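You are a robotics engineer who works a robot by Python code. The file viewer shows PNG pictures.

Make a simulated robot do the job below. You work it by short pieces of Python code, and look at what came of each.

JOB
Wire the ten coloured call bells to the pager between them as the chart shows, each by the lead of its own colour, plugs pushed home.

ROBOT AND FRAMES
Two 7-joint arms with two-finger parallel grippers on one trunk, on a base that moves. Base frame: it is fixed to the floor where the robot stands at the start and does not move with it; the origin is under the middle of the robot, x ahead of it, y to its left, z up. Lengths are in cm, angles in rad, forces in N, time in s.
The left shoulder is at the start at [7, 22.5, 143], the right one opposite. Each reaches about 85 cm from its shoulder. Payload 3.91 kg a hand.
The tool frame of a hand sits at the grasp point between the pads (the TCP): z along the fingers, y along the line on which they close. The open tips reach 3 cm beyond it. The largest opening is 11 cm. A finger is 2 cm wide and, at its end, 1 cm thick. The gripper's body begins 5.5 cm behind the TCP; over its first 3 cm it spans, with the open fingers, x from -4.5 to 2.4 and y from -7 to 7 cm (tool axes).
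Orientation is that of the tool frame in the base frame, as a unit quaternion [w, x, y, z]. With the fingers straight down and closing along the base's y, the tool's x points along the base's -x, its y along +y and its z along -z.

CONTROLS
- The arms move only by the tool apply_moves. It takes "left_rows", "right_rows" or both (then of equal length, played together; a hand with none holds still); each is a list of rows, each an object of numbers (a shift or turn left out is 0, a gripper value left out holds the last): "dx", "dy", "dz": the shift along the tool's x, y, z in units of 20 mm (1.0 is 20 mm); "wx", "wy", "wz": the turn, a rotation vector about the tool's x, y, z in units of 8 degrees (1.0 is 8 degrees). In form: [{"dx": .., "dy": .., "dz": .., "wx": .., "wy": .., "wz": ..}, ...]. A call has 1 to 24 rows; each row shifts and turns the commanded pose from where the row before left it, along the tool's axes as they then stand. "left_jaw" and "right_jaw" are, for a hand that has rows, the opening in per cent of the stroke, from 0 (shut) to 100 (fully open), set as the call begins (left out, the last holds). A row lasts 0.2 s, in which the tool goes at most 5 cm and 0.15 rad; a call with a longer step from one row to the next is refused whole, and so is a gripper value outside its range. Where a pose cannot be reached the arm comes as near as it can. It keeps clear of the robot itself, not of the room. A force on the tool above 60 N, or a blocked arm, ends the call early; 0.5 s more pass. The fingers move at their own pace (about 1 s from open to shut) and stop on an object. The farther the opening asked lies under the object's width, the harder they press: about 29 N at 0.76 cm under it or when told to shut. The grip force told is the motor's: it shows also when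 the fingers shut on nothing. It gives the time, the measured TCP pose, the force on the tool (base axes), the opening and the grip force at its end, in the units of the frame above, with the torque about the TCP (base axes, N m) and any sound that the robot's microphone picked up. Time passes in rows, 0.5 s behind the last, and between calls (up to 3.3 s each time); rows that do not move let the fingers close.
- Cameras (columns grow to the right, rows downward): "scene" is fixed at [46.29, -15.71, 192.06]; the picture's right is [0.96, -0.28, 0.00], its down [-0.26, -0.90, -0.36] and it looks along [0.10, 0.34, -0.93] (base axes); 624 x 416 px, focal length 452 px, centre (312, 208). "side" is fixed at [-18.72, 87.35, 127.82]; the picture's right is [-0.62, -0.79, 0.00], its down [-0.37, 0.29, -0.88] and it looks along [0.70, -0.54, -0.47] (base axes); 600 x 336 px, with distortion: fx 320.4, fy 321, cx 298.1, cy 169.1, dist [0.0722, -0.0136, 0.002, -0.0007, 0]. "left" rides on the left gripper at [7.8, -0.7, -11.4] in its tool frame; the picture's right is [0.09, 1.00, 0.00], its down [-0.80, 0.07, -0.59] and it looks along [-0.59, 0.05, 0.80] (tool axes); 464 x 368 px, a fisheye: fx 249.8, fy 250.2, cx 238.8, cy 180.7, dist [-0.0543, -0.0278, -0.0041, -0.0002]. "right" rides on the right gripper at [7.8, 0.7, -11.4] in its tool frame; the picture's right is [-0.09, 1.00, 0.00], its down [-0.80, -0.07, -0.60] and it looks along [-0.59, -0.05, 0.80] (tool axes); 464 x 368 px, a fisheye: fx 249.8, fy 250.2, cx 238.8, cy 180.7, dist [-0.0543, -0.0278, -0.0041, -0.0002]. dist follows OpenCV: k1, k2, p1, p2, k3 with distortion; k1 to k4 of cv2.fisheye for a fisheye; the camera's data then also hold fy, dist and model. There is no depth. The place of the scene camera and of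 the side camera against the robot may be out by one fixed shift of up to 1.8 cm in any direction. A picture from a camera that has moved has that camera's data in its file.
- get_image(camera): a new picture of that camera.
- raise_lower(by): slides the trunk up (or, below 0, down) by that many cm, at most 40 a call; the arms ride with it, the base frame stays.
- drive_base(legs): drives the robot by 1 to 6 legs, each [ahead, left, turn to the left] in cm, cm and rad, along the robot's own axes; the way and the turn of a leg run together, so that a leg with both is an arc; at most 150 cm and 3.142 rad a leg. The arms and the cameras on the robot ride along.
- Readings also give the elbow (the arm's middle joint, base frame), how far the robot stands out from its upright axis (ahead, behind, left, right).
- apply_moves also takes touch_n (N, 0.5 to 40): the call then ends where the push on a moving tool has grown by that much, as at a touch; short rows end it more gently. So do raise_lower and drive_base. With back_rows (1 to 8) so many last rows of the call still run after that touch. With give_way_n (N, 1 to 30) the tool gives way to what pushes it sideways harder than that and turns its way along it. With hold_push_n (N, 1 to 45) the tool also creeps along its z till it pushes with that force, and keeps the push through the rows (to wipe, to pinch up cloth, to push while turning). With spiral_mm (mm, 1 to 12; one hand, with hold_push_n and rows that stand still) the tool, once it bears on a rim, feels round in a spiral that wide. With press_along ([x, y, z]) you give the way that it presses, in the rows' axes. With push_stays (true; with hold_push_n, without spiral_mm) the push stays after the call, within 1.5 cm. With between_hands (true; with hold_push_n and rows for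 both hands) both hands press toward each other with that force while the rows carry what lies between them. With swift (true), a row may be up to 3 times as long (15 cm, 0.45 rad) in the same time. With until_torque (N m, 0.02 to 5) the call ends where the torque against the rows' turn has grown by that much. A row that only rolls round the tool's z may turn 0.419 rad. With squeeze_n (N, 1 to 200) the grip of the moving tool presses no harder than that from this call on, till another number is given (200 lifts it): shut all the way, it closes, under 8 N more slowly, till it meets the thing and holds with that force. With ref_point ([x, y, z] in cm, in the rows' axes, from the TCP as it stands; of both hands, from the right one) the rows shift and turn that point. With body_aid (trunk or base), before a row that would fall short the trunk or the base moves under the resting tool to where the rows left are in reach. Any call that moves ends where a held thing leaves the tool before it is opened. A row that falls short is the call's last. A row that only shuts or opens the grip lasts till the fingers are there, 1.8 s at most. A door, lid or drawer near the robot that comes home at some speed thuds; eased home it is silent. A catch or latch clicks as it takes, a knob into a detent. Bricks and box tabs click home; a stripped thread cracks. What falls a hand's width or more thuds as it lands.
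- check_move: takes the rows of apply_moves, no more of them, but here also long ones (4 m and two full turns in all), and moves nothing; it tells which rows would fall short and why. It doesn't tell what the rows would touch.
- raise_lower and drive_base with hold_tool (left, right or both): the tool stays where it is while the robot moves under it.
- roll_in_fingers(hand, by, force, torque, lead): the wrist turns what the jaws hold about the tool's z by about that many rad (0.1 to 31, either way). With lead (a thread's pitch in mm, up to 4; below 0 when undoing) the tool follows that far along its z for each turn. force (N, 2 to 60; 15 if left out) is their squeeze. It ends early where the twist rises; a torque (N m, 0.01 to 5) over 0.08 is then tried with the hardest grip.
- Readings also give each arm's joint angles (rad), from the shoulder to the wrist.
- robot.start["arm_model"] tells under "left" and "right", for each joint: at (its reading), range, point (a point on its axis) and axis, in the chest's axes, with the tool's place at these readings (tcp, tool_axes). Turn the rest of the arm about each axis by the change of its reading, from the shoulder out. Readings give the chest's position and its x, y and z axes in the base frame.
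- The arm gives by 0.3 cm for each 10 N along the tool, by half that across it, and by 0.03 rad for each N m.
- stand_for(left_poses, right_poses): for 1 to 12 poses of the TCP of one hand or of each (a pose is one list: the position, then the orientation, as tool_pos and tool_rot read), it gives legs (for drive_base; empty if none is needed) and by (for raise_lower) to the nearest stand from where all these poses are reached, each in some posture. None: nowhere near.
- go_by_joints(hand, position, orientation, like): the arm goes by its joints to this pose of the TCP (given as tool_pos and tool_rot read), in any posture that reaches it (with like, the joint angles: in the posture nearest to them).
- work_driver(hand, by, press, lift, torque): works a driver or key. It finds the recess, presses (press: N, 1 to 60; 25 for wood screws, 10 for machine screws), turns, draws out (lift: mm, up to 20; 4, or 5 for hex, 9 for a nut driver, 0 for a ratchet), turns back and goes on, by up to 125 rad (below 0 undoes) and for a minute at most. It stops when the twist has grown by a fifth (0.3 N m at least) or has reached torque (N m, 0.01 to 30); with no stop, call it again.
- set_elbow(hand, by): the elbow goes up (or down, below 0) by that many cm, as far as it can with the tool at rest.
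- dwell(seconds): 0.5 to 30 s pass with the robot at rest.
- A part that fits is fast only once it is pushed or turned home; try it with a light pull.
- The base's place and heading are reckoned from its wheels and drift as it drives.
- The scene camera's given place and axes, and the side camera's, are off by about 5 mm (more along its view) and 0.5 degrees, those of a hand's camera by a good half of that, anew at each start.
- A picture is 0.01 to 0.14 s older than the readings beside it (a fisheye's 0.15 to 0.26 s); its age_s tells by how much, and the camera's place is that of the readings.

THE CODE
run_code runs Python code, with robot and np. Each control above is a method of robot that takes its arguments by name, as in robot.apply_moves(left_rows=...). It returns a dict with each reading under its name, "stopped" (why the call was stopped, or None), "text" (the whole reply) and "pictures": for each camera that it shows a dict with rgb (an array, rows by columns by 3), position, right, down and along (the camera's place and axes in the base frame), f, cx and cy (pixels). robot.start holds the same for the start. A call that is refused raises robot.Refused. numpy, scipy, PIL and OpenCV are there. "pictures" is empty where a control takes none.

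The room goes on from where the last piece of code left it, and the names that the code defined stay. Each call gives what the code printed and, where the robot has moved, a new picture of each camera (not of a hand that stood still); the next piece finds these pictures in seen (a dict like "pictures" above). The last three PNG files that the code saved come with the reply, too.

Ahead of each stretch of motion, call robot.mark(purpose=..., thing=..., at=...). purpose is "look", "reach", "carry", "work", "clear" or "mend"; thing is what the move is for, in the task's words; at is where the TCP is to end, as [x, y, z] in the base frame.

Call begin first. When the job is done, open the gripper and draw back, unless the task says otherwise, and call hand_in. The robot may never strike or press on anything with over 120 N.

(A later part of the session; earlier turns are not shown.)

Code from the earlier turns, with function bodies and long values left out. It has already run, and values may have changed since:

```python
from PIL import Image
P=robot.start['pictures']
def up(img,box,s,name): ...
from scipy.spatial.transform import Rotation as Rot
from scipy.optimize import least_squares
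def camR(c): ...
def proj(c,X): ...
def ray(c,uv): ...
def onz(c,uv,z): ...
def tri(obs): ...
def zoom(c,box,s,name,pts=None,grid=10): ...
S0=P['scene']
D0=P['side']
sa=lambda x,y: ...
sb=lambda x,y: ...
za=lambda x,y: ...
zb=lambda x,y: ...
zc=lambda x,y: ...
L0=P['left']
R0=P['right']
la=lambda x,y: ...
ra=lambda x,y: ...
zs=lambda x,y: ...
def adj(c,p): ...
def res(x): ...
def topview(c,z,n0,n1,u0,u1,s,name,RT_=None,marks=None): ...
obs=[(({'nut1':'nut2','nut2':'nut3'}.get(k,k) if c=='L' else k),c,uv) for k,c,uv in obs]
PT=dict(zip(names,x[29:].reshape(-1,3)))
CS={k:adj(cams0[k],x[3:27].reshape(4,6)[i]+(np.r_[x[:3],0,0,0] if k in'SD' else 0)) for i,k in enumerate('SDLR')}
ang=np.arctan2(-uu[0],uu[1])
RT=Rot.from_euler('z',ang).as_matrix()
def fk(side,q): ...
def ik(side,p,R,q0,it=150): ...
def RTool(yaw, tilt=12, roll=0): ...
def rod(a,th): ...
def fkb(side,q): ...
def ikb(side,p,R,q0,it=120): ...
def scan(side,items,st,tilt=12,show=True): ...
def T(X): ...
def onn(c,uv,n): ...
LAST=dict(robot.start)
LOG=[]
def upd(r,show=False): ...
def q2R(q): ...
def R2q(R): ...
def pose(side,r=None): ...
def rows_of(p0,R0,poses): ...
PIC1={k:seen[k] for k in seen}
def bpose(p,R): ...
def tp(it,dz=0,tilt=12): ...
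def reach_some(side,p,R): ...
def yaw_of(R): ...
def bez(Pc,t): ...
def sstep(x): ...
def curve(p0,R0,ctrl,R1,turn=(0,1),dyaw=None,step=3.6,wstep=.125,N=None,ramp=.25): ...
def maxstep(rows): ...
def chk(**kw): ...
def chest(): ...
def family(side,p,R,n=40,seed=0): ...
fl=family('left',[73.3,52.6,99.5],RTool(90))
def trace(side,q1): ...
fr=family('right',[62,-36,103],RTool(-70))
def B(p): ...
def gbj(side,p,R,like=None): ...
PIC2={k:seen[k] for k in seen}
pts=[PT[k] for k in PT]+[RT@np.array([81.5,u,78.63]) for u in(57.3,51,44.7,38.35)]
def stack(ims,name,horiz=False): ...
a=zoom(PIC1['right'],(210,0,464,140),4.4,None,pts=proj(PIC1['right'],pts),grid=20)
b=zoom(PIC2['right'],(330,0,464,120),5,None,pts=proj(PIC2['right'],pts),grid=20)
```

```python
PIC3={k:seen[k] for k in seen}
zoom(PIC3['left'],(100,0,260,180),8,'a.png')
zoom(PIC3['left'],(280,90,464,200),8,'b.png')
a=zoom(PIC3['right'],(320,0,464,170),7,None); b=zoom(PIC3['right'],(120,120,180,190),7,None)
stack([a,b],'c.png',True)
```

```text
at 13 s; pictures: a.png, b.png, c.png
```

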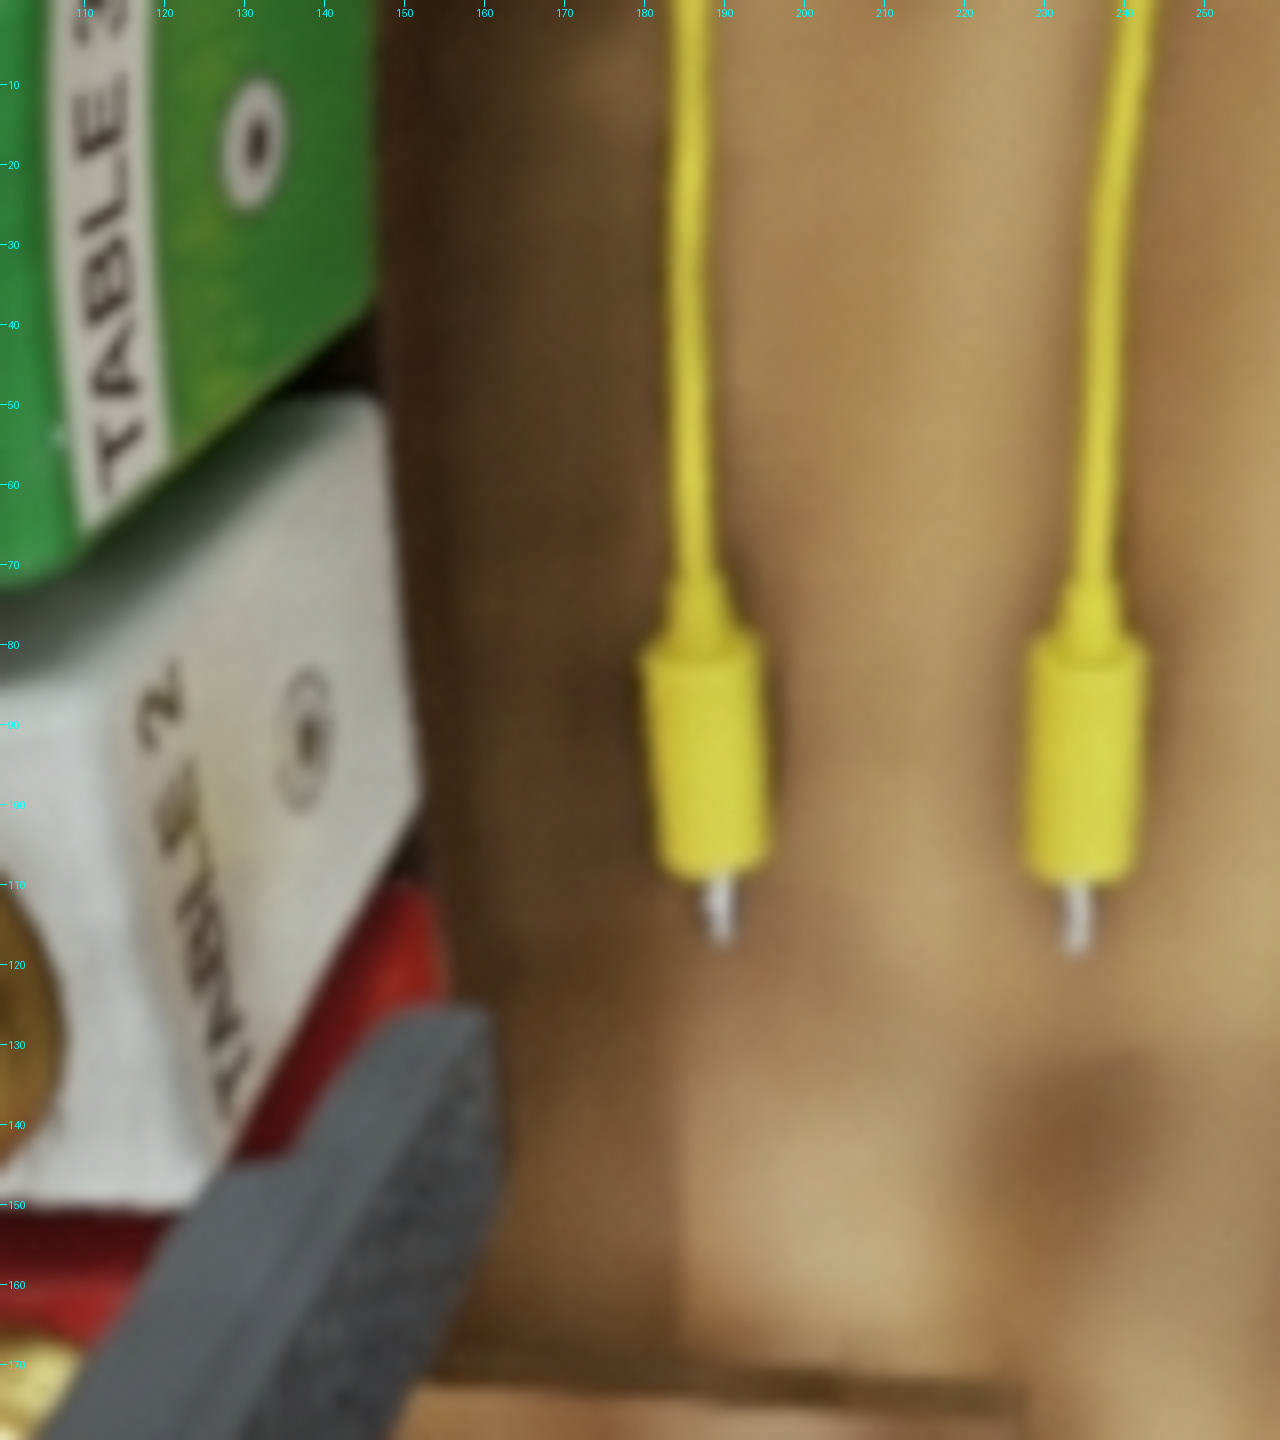

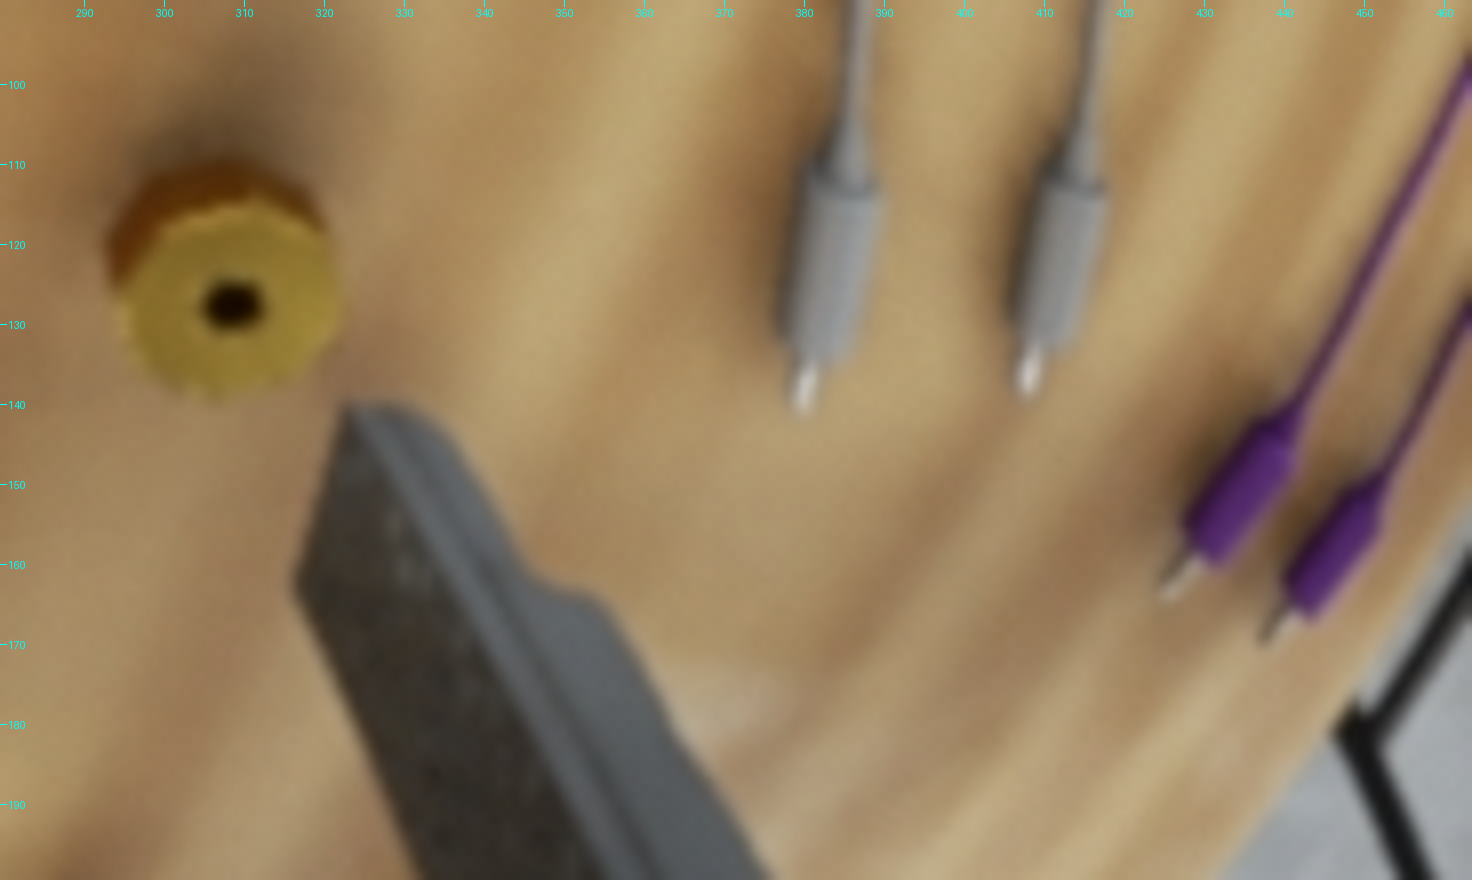

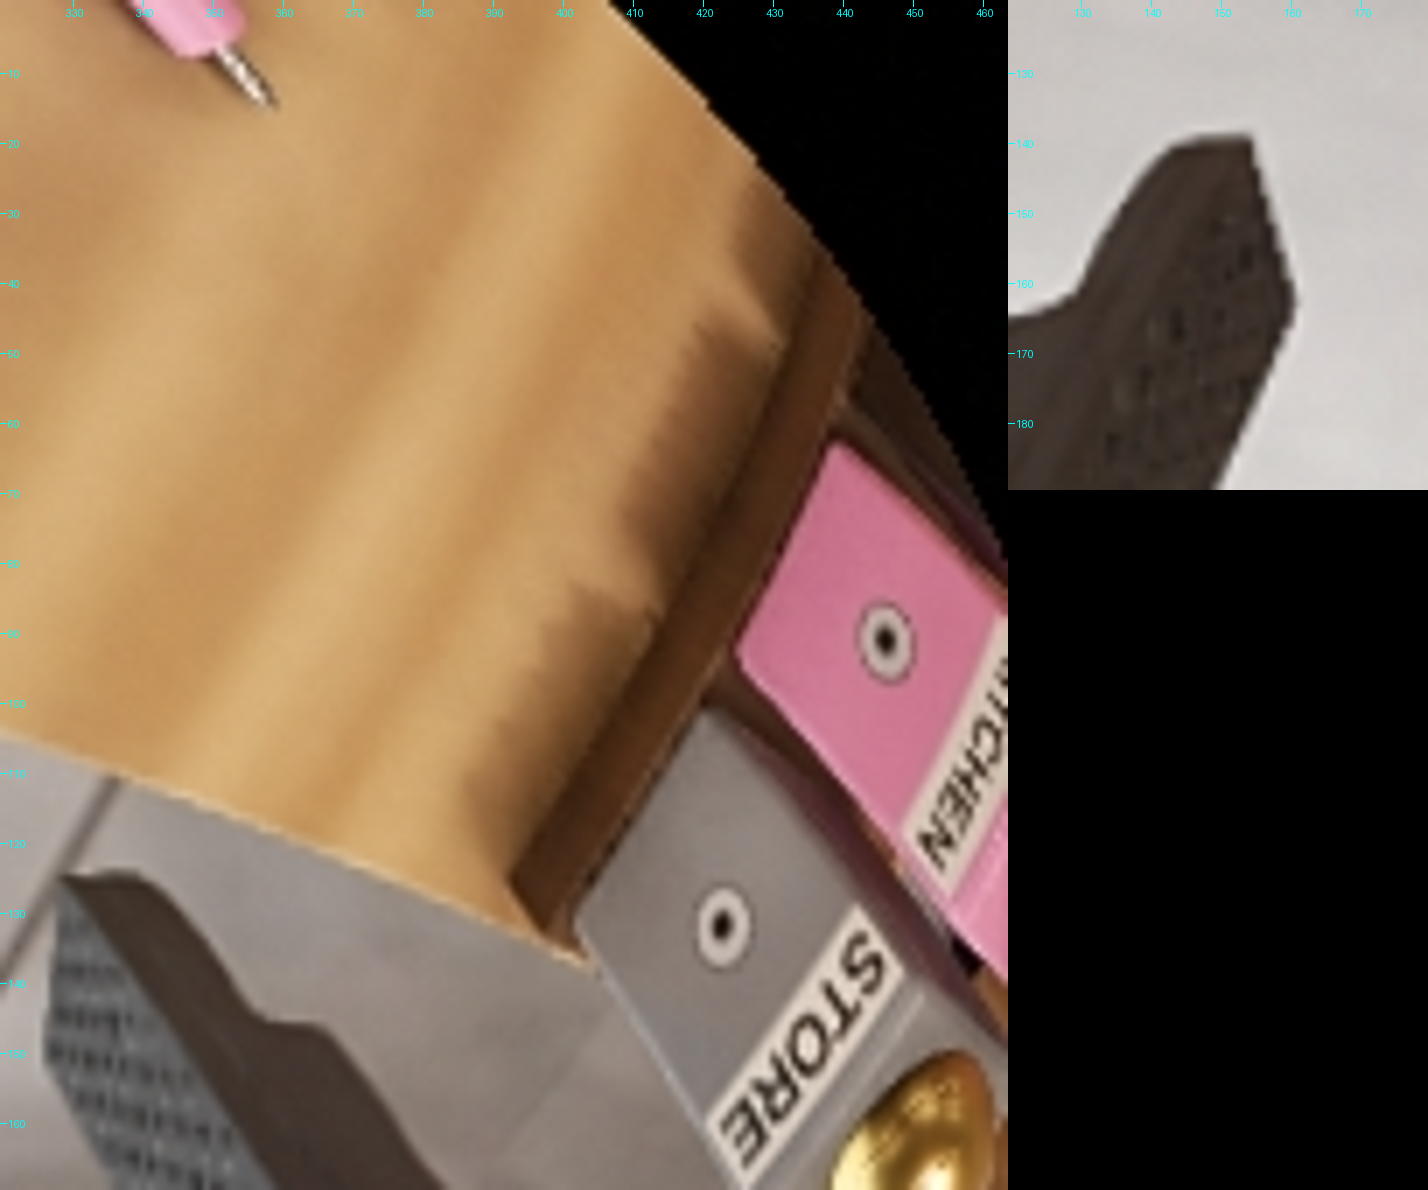

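```python
def Z(box0,s): return lambda x,y:(box0[0]+x/s-.5,box0[1]+y/s-.5)
VIEWS={'S':('S',S0,None),'D':('D',D0,None),'L':('L',L0,0),'R':('R',R0,0),
 'L1':('L',PIC1['left'],1),'R1':('R',PIC1['right'],1),'L2':('L',PIC2['left'],1),'R2':('R',PIC2['right'],1),'L3':('L',PIC3['left'],1),'R3':('R',PIC3['right'],1)}
OBS=[(k,c,uv,.6) for k,c,uv in obs]
for k,p in {'sRed':(345,920),'sW':(543,817),'sG':(720,722),'sU':(880,640)}.items(): OBS.append((k,'D',za(*p),.4))
def add(view,zf,d,sig=.5):
    for k,p in d.items(): OBS.append((k,view,zf(*p),sig))
add('L2',Z((110,0),4.4),{'yel1':(433,211),'yel2':(567,214),'nut2':(784,305),'gry1':(1028,303),'gry2':(1133,303),'pur1':(1254,423),'pur2':(1317,461),'nut3':(724,646),'sRed':(310,353),'sW':(308,168)})
add('L1',Z((0,-748/3.3),3.3),{'wht2':(296,860),'wht1':(316,912),'blk2':(813,855),'blk1':(828,932),'pur2':(1177,818),'pur1':(1157,879),'gry2':(1082,986),'gry1':(1085,1059),'blu2':(188,1120),'blu1':(200,1175),'grn2':(551,1221),'grn1':(619,1222),'yel2':(1020,1299),'yel1':(1006,1354),'nut1':(851,1209),'nut4':(1312,1116),'nut3':(1277,1235),'red2':(137,1197),'red1':(146,1244)},.7)
add('R1',Z((210,0),4.4),{'red1':(661,106),'blu1':(821,42),'sE':(168,300),'sP':(366,291),'sK':(548,295)},.7)
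add('R2',Z((330,-616/5),5),{'sK':(336,679),'sP':(279,819),'sE':(203,975)},.3)
add('L3',Z((100,0),8),{'sG':(254,145),'sW':(305,740),'yel1':(706,758),'yel2':(1085,762)},.35)
add('L3',Z((280,90),8),{'nut2':(233,305),'gry1':(830,268),'gry2':(1060,263),'pur1':(1238,490),'pur2':(1333,550)})
add('R3',Z((320,0),7),{'sP':(887,642),'sE':(723,927)},.3)
FING={'L':[((1,-1),(160.6,125.5)),((-1,-1),(162.9,146.4)),((1,1),(322.75,139.9)),((-1,1),(316.1,162.6))],
      'R':[((1,1),(328.1,124.6)),((-1,1),(325.5,150.2)),((1,-1),(154.4,138.6)),((-1,-1),(160.8,163.1))]}
# nominal camera in tool frame from the start readings
def cam_in_tool(side,c,r):
    p=np.array(r[side+'_tool_pos']); R=q2R(r[side+'_tool_rot']); d=dict(c); d['position']=R.T@(np.array(c['position'])-p)
    for a in('right','down','along'): d[a]=R.T@np.array(c[a])
    return d
for side in('left','right'):
    for c,r in((P[side],robot.start),(PIC2[side],LOG[-2]),(PIC3[side],LOG[-1])):
        d=cam_in_tool(side,c,r); print(side,d['position'],np.round(d['right'],4).tolist(),np.round(d['along'],4).tolist())
CT={'L':cam_in_tool('left',PIC3['left'],LAST),'R':cam_in_tool('right',PIC3['right'],LAST)}
for h in'LR':
    print(h,[ (proj(CT[h],[s[0],5.5*s[1],3])[0]-uv).round(1).tolist() for s,uv in FING[h]])
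```

```text
left [  7.73  -0.68 -11.34] [0.0879, 0.9962, 0.0006] [-0.5913, 0.0517, 0.8048]
left [  7.91  -0.52 -11.08] [0.0875, 0.9962, -0.0002] [-0.5931, 0.0524, 0.8034]
left [  7.96  -0.76 -11.33] [0.0881, 0.9961, -0.0012] [-0.5928, 0.0533, 0.8036]
right [  7.75   0.78 -11.36] [-0.0876, 0.9961, 0.0011] [-0.5934, -0.0531, 0.8032]
right [  7.7    0.71 -11.32] [-0.089, 0.9961, 0.0005] [-0.5915, -0.0532, 0.8046]
right [  7.85   0.79 -11.47] [-0.0874, 0.9962, -0.0002] [-0.5929, -0.0519, 0.8036]
L [[-3.6, 4.8], [-3.8, 9.9], [-1.0, 3.4], [-1.3, 5.1]]
R [[-8.9, 3.3], [-8.3, 3.7], [0.8, 2.4], [1.2, 2.4]]
at 13 s; pictures: none, as the robot has not moved
```

```python
def adjc(c,p):
    "correction in the camera's own axes"
    c=dict(c); M=camR(c); c['position']=np.array(c['position'],float)+M.T@p[:3]
    M2=Rot.from_rotvec(p[3:6]).as_matrix()@M
    c['right'],c['down'],c['along']=M2; return c
def odo(c,o,centre):
    c=dict(c); M=Rot.from_euler('z',o[2]).as_matrix()
    c['position']=M@(np.array(c['position'])-centre)+centre+[o[0],o[1],0]
    for a in('right','down','along'): c[a]=M@np.array(c[a])
    return c
# nominal camera-in-tool (mean of readings)
for h,side in(('L','left'),('R','right')):
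    s=-1 if h=='L' else 1
    CT[h]['position']=np.array([7.8,.7*s,-11.37]); al=np.array([-.5925,-.0525*s,.8038]); ri=np.array([-.0878*s,.9961,0]); al/=np.linalg.norm(al); ri-=al*(ri@al); ri/=np.linalg.norm(ri)
    CT[h]['along']=al; CT[h]['right']=ri; CT[h]['down']=np.cross(al,ri)
SOCK={'sRed':(2,4),'sW':(2,3),'sG':(2,2),'sU':(2,1),'sY':(2,0),'sB':(3,0),'sO':(3,1),'sK':(3,2),'sP':(3,3),'sE':(3,4)}
SOCK.update({'p%d'%i:(1,i) for i in range(1,11)})
STANDC={0:np.zeros(3),1:np.array([26.43,10.55,0])}; CUR=1
EXTRA=[]
def sockT(k,g):
    # g: angle,n,uc,z,port pitch,first bell,bell pitch,pager dn
    t,i=SOCK[k]
    u=g[2]+(5.5-i)*g[4] if t==1 else g[2]+(g[5]+i*g[6])*(1 if t==2 else -1)
    return Rot.from_euler('z',g[0]).as_matrix()@np.array([g[1]+(g[7] if t==1 else 0),u,g[3]])
BA={}
def run_ba(show=True):
    free=sorted({o[0] for o in OBS if o[0] not in SOCK}); vs=list(VIEWS); hv=[v for v in vs if VIEWS[v][0] in'LR']; sts=[s for s in STANDC if s!=CUR]
    byv={v:[o for o in OBS if o[1]==v] for v in vs}
    lay={}; x0=[]
    def put(k,val):
        val=BA.get(k,val); lay[k]=slice(len(x0),len(x0)+len(val)); x0.extend(val)
    put('shift',[0,0,0]); [put('c'+k,[0]*6) for k in'SDLR']; put('g',[ang,81.5,12,78.63,3,20,6.3,0]); put('zp',[74.37]); put('fing',[1,3,5.5])
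    for s in sts: put('o%d'%s,[0,0,0])
    for v in hv: put('n'+v,[0]*6)
    for k in free: put('X'+k,list(PT[k]) if k in PT else list(tri([(VIEWS[o[1]][1],o[2]) for o in OBS if o[0]==k])[0]))
    def cam(v,g):
        kind,c,st=VIEWS[v]
        if kind in'SD':
            c=adjc(c,g('c'+kind)); c['position']=c['position']+g('shift'); return c
        c=adjc(adjc(c,g('n'+v)),g('c'+kind))
        return c if st==CUR else odo(c,g('o%d'%st),STANDC[st])
    def res(x):
        g=lambda k:x[lay[k]]; r=[]; X={k:sockT(k,g('g')) for k in SOCK}; X.update({k:g('X'+k) for k in free})
        for v in vs:
            if byv[v]: r.append(((proj(cam(v,g),[X[o[0]] for o in byv[v]])-[o[2] for o in byv[v]])/np.array([[o[3]] for o in byv[v]])).ravel())
        f=g('fing')
        for h in'LR': r.append(((proj(adjc(CT[h],g('c'+h)),[[s[0]*f[0],s[1]*f[2],f[1]] for s,_ in FING[h]])-[uv for _,uv in FING[h]])/(1. if h=='L' else .6)).ravel())
        r.append((f-[1,3,5.5])/[.1,.1,.04]); r.append(g('shift')/1.1)
        for k in'SD': r.append(g('c'+k)/[.4,.4,.9,.006,.006,.006])
        for k in'LR': r.append(g('c'+k)/[.22,.22,.5,.0035,.0035,.0035])
        for s in sts: r.append(g('o%d'%s)/[.6,.6,.012])
        for v in hv: r.append(g('n'+v)/[.09,.09,.09,.0015,.0015,.0015])
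        r.append(np.array([X[k][2]-g('zp')[0] for k in free if k[:3] in('yel','gry','blk','pur','grn','red','blu','wht','pnk','org')])/.05); r.append(g('g')[7:8]/.1)
        for e in EXTRA: r.append(np.atleast_1d(e(g,X)))
        return np.concatenate(r)
    sol=least_squares(res,np.array(x0,float),loss='soft_l1',x_scale='jac'); x=sol.x
    for k in lay: BA[k]=list(x[lay[k]])
    cov=np.linalg.pinv(sol.jac.T@sol.jac); sd=np.sqrt(np.diag(cov)); g=lambda k:x[lay[k]]
    if show:
        print('rms',np.sqrt(np.mean(sol.fun**2)).round(2))
        for k in lay:
            if k[0] not in'Xn': print(k,np.round(x[lay[k]],4).tolist(),'+-',np.round(sd[lay[k]],3).tolist())
        i=0
        for v in vs:
            for o in byv[v]:
                e=sol.fun[i:i+2]; i+=2
                if np.hypot(*e)>3: print('outlier',v,o[0],e*o[3])
        print('fingers',sol.fun[i:i+16].round(1))
    for k in SOCK: PT[k]=sockT(k,g('g'))
    for k in free: PT[k]=g('X'+k).copy()
    CS['S']=cam('S',g); CS['D']=cam('D',g)
run_ba()
for k in('yel1','yel2','p1','p9','sY','sRed','sE'): print(k,T(PT[k]))
```

```text
rms 0.51
shift [0.4239, 1.2995, -0.6681] +- [0.491, 0.446, 0.507]
cS [0.12, 0.0224, 0.6056, 0.003, -0.0032, 0.0017] +- [0.393, 0.363, 0.497, 0.003, 0.004, 0.002]
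cD [-0.0642, 0.0384, -0.892, 0.0013, 0.0005, -0.0034] +- [0.359, 0.369, 0.608, 0.002, 0.002, 0.003]
cL [-0.2495, 0.1848, -0.4464, 0.005, -0.0026, 0.0048] +- [0.061, 0.092, 0.148, 0.003, 0.002, 0.002]
cR [-0.1447, 0.0848, 0.8912, -0.0004, 0.0014, -0.0018] +- [0.054, 0.072, 0.13, 0.003, 0.003, 0.002]
g [0.3097, 81.8728, 11.7786, 78.6439, 3.0068, 20.0722, 6.3006, 0.0268] +- [0.002, 0.086, 0.129, 0.179, 0.018, 0.076, 0.026, 0.057]
zp [74.3837] +- [0.18]
fing [0.9324, 3.0185, 5.5195] +- [0.022, 0.097, 0.037]
o0 [0.1347, 0.1839, -0.0] +- [0.17, 0.199, 0.003]
fingers [ 1.   0.1  0.1  3.1 -0.4 -0.4 -0.2 -0.7 -0.2  0.2  0.4  0.3 -0.6  0.   0.2 -0.3]
yel1 [78.45 53.72 74.4 ]
yel2 [74.04 53.51 74.38]
p1 [81.78 25.71 78.64]
p9 [81.89  1.65 78.64]
sY [81.72 32.25 78.64]
sRed [81.6  57.45 78.64]
sE [ 82.03 -33.1   78.64]
at 13 s; pictures: none, as the robot has not moved
```

```python
ang=BA['g'][0]; RT=Rot.from_euler('z',ang).as_matrix(); ZP=BA['zp'][0]
def hc(side,c=None): return adjc(c or seen[side],np.array(BA['c'+side[0].upper()]))
c=hc('left',PIC3['left'])
topview(c,ZP,71,83,47,59,100,'a.png')
zz=Z((100,0),8)
for nm,p in {'tip':(1076,955),'frontL':(1024,868),'frontR':(1134,872),'backL':(1030,648),'backR':(1147,650),'boot':(1093,578),'cabL':(1082,450),'cabR':(1117,450),'pinL':(1062,920),'pinR':(1092,920)}.items(): print(nm,T(onz(c,zz(*p),ZP)))
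print(T(c['position']))
```

```text
tip [74.18 55.93 74.38]
frontL [74.89 54.71 74.38]
frontR [73.59 54.64 74.38]
backL [75.01 51.74 74.38]
backR [73.72 51.64 74.38]
boot [74.39 50.79 74.38]
cabL [74.63 49.24 74.38]
cabR [74.27 49.21 74.38]
pinL [74.39 55.42 74.38]
pinR [74.03 55.39 74.38]
[74.48 42.02 94.69]
at 13 s; pictures: a.png
```

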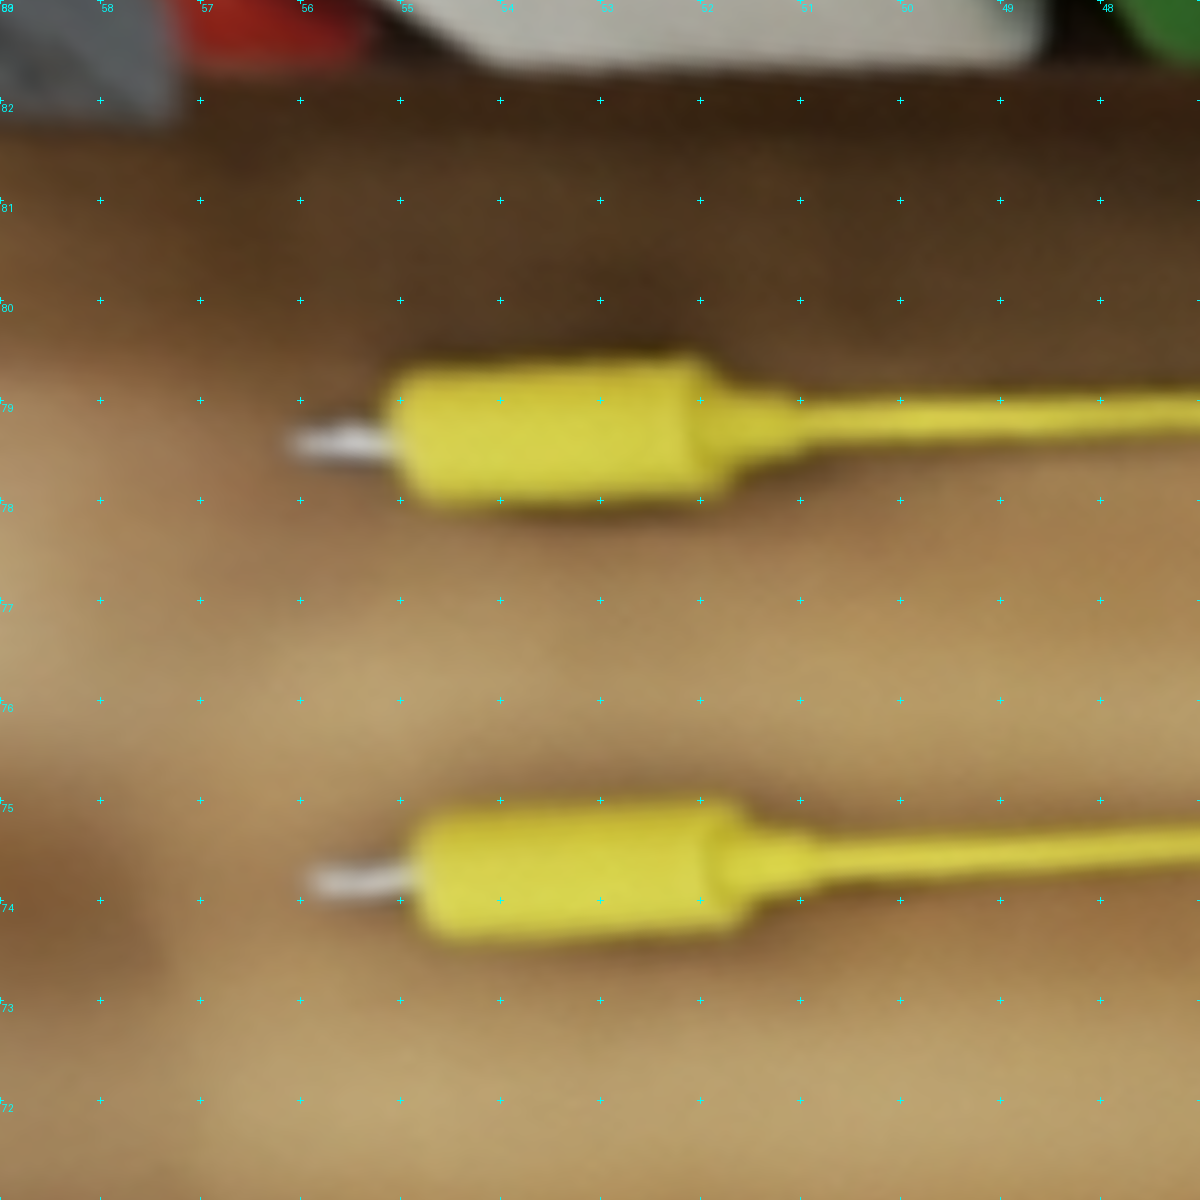

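```python
TILT=12; EST={}
def meas(side): return pose(side)
for s in('left','right'): EST[s]=meas(s)
def dpose(a,b): return np.round(np.r_[a[0]-b[0],Rot.from_matrix(a[1]@b[1].T).as_rotvec()*57.3],2)
def rep(side,r,tag=''):
    m=meas(side)
    print(tag,'t',r['time_s'],side,'at',m[0],'F',T(r[side+'_contact_force']),'M',T(r[side+'_moment']),'w',r[side+'_width'],'g',r[side+'_gripper_force'],'q',r[side+'_joint angles'])
    known=('time_s','left_','right_','trunk travel','robot x','stands out','chest ')
    for l in r['text'].split('\n'):
        if l and not l.startswith(known): print('    >>',l)
def mv(side,poses,jaw=None,check=True,alpha=.35,tag='',**kw):
    rows=rows_of(*EST[side],poses); a={side+'_rows':rows}
    if check:
        t=robot.check_move(**a)['text']
        if 'fall short' in t: raise RuntimeError(t)
    if jaw is not None: a[side+'_jaw']=jaw
    r=upd(robot.apply_moves(**a,**kw)); m=meas(side); goal=(np.array(poses[-1][0],float),poses[-1][1])
    rep(side,r,tag); print('    off goal',dpose(m,goal))
    free=not r['stopped'] and not any(k in kw for k in('hold_push_n','give_way_n')) and np.linalg.norm(m[0]-goal[0])<.6
    if free: EST[side]=(goal[0]+alpha*(m[0]-goal[0]),Rot.from_rotvec(alpha*Rot.from_matrix(m[1]@goal[1].T).as_rotvec()).as_matrix()@goal[1])
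    else: EST[side]=m
    return r
def line(side,d,n,R=None):
    p,R0=EST[side]; return [(p+np.array(d)*k/n,R0 if R is None else R) for k in range(1,n+1)]
GT=np.array([-.1,0,2.68])   # plug body centre in the tool frame
Rg=RTool(92,TILT); pg=np.array([74.29,53.1,ZP])-Rg@GT; print(pg)
robot.mark(purpose='reach',thing='yellow lead, first plug',at=B(pg))
r=mv('left',curve(*EST['left'],[pg+[0,0,4],pg+[0,0,1.0]],Rg,N=7),jaw=26)
PIC4={'left':r['pictures'].get('left')}; print(r['pictures'].keys())
```

```text
[74.31 52.45 76.98]
 t 14.5 left at [74.26 52.33 78.09] F [1.01 0.2  0.6 ] M [ 0.01 -0.   -0.01] w 2.85 g 0.0 q [0.148, 0.309, 0.387, 1.288, -0.265, -1.461, 1.436]
    >> left joints allow a turn about the tool's z of: [6.109, -4.538]
    off goal [-0.05 -0.12  0.11  0.23  0.2  -0.14]
dict_keys([])
at 15 s; pictures: scene, left, side
```

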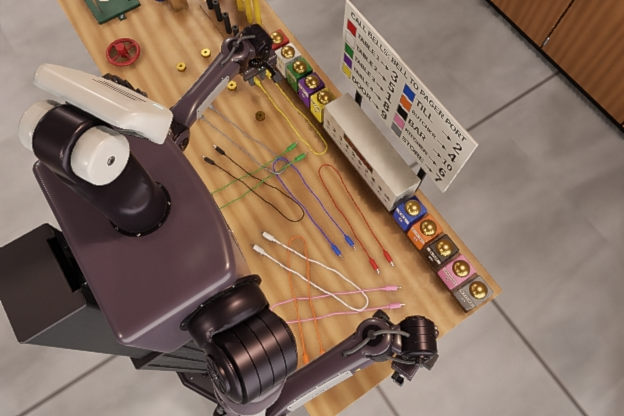

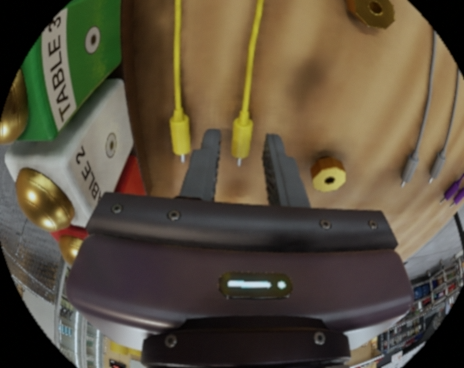

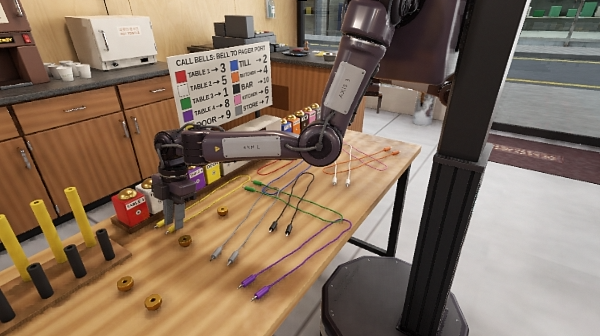

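```python
PIC4={k:seen[k] for k in seen}
c=hc('left')
print(T(c['position']))
stack([topview(c,ZP,71,81,48,58,70,None),zoom(c,(60,10,140,170),5,None),zoom(c,(300,0,400,200),4,None)],'a.png',True)
zoom(c,(160,90,300,200),9,'b.png')
```

```text
[75.54 42.22 87.92]
at 15 s; pictures: a.png, b.png
```

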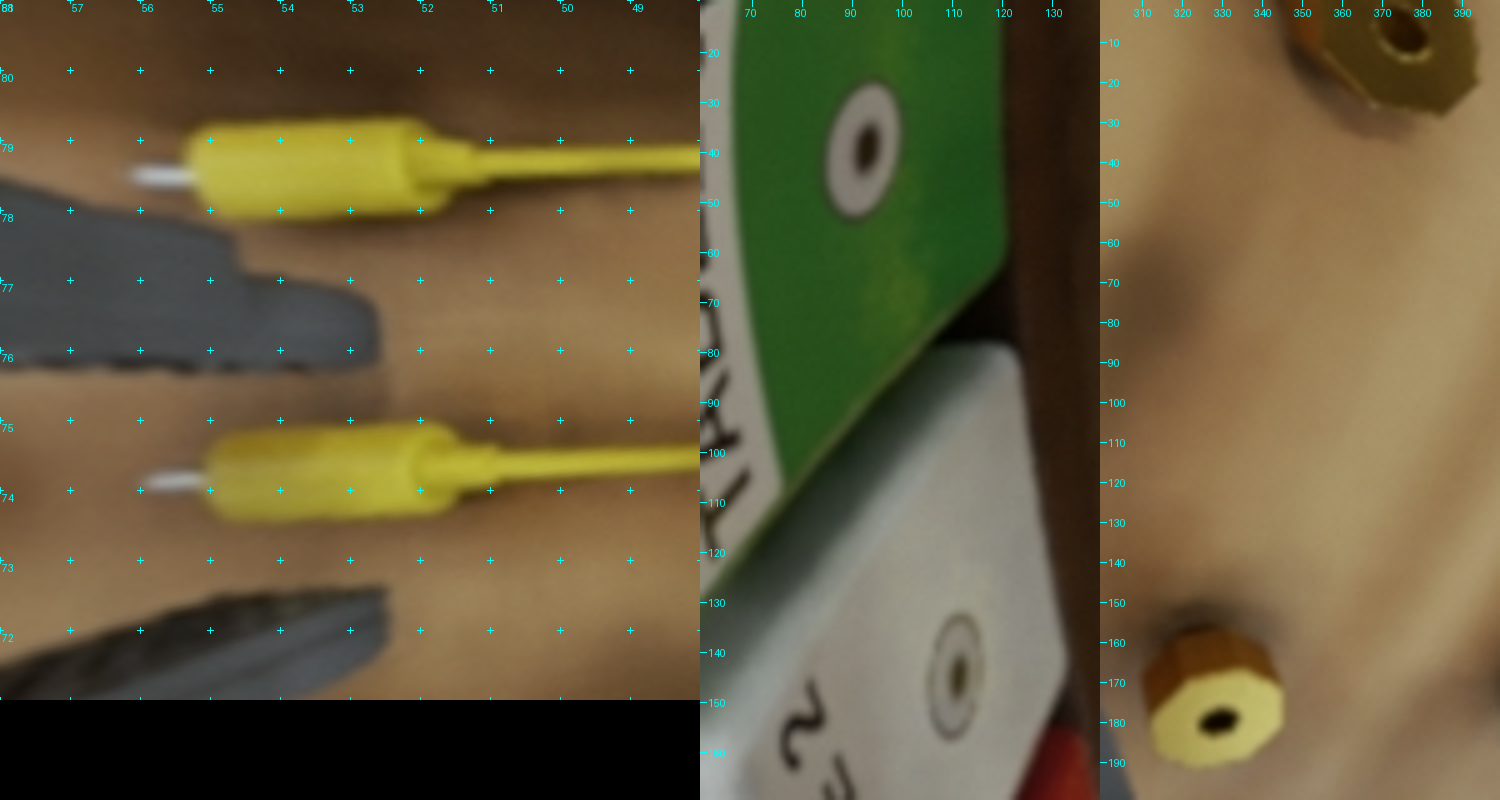

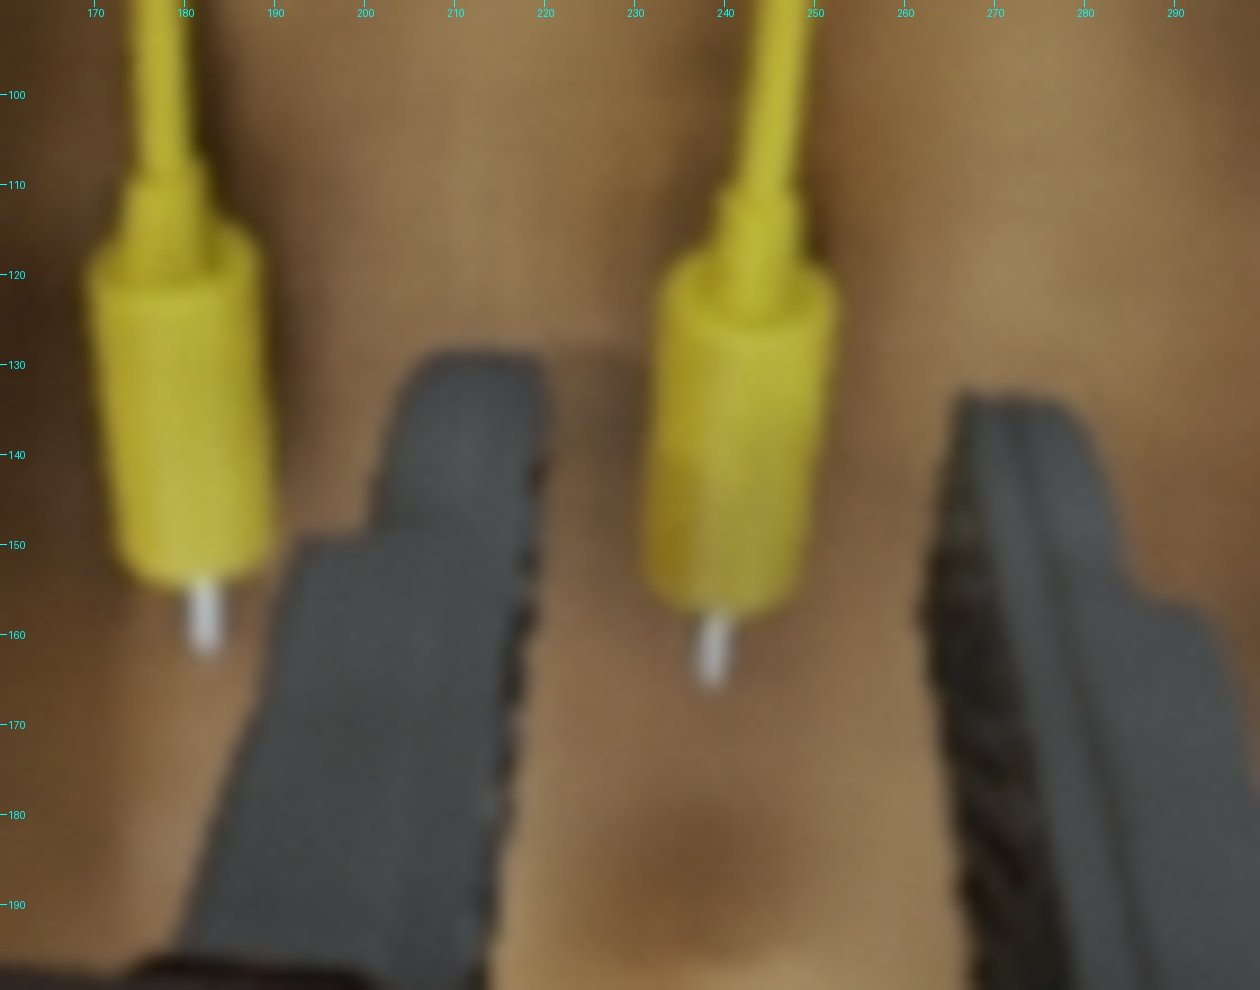

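```python
r=mv('left',line('left',[0,0,-1.8],9),touch_n=2.5)
```

```text
STOPPED: stopped in row 7 (left hand): the force on the tool changed by as much as was asked; the commanded pose now lies on the row's line, as far along as the tool got
 t 16.4 left at [74.32 52.45 77.13] F [-0.41 -0.29 -0.2 ] M [-0.02 -0.04 -0.02] w 2.85 g 0.1 q [0.152, 0.314, 0.377, 1.257, -0.255, -1.435, 1.435]
    >> left joints allow a turn about the tool's z of: [6.109, -4.538]
    >> stopped in row 7 (left hand): the force on the tool changed by as much as was asked; the commanded pose now lies on the row's line, as far along as the tool got
    off goal [ 0.02  0.04  0.91  0.15  0.13 -0.09]
at 16 s; pictures: scene, left, side
```

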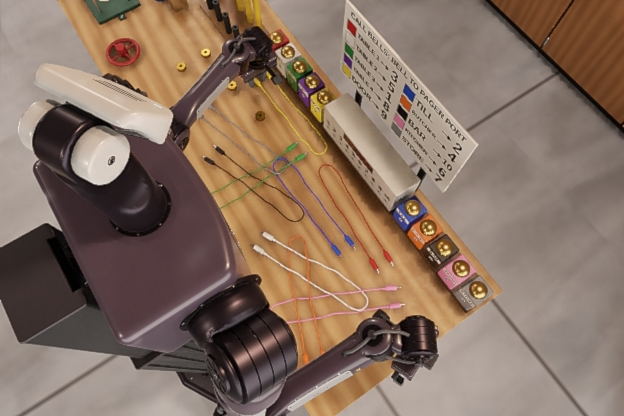

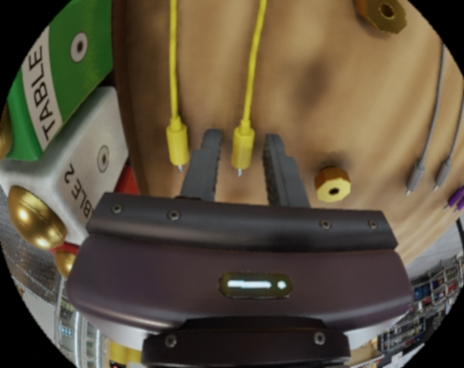

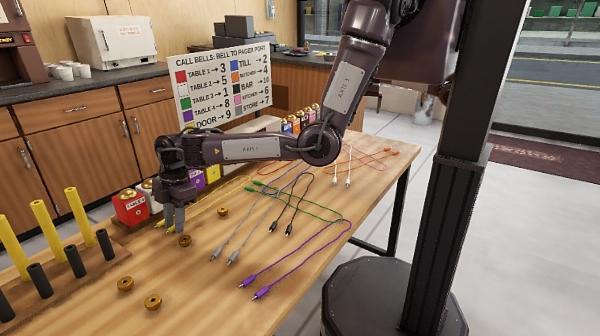

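```python
PIC5={k:seen[k] for k in seen}
c=hc('left'); print(T(c['position']))
stack([topview(c,ZP,71,81,48,58,70,None),zoom(c,(50,10,130,190),5,None),zoom(c,(300,0,420,210),4,None)],'a.png',True)
zoom(c,(160,100,300,210),9,'b.png')
zoom(seen['side'],(140,150,230,250),10,'c.png')
```

```text
[75.63 42.24 86.87]
at 16 s; pictures: a.png, b.png, c.png
```

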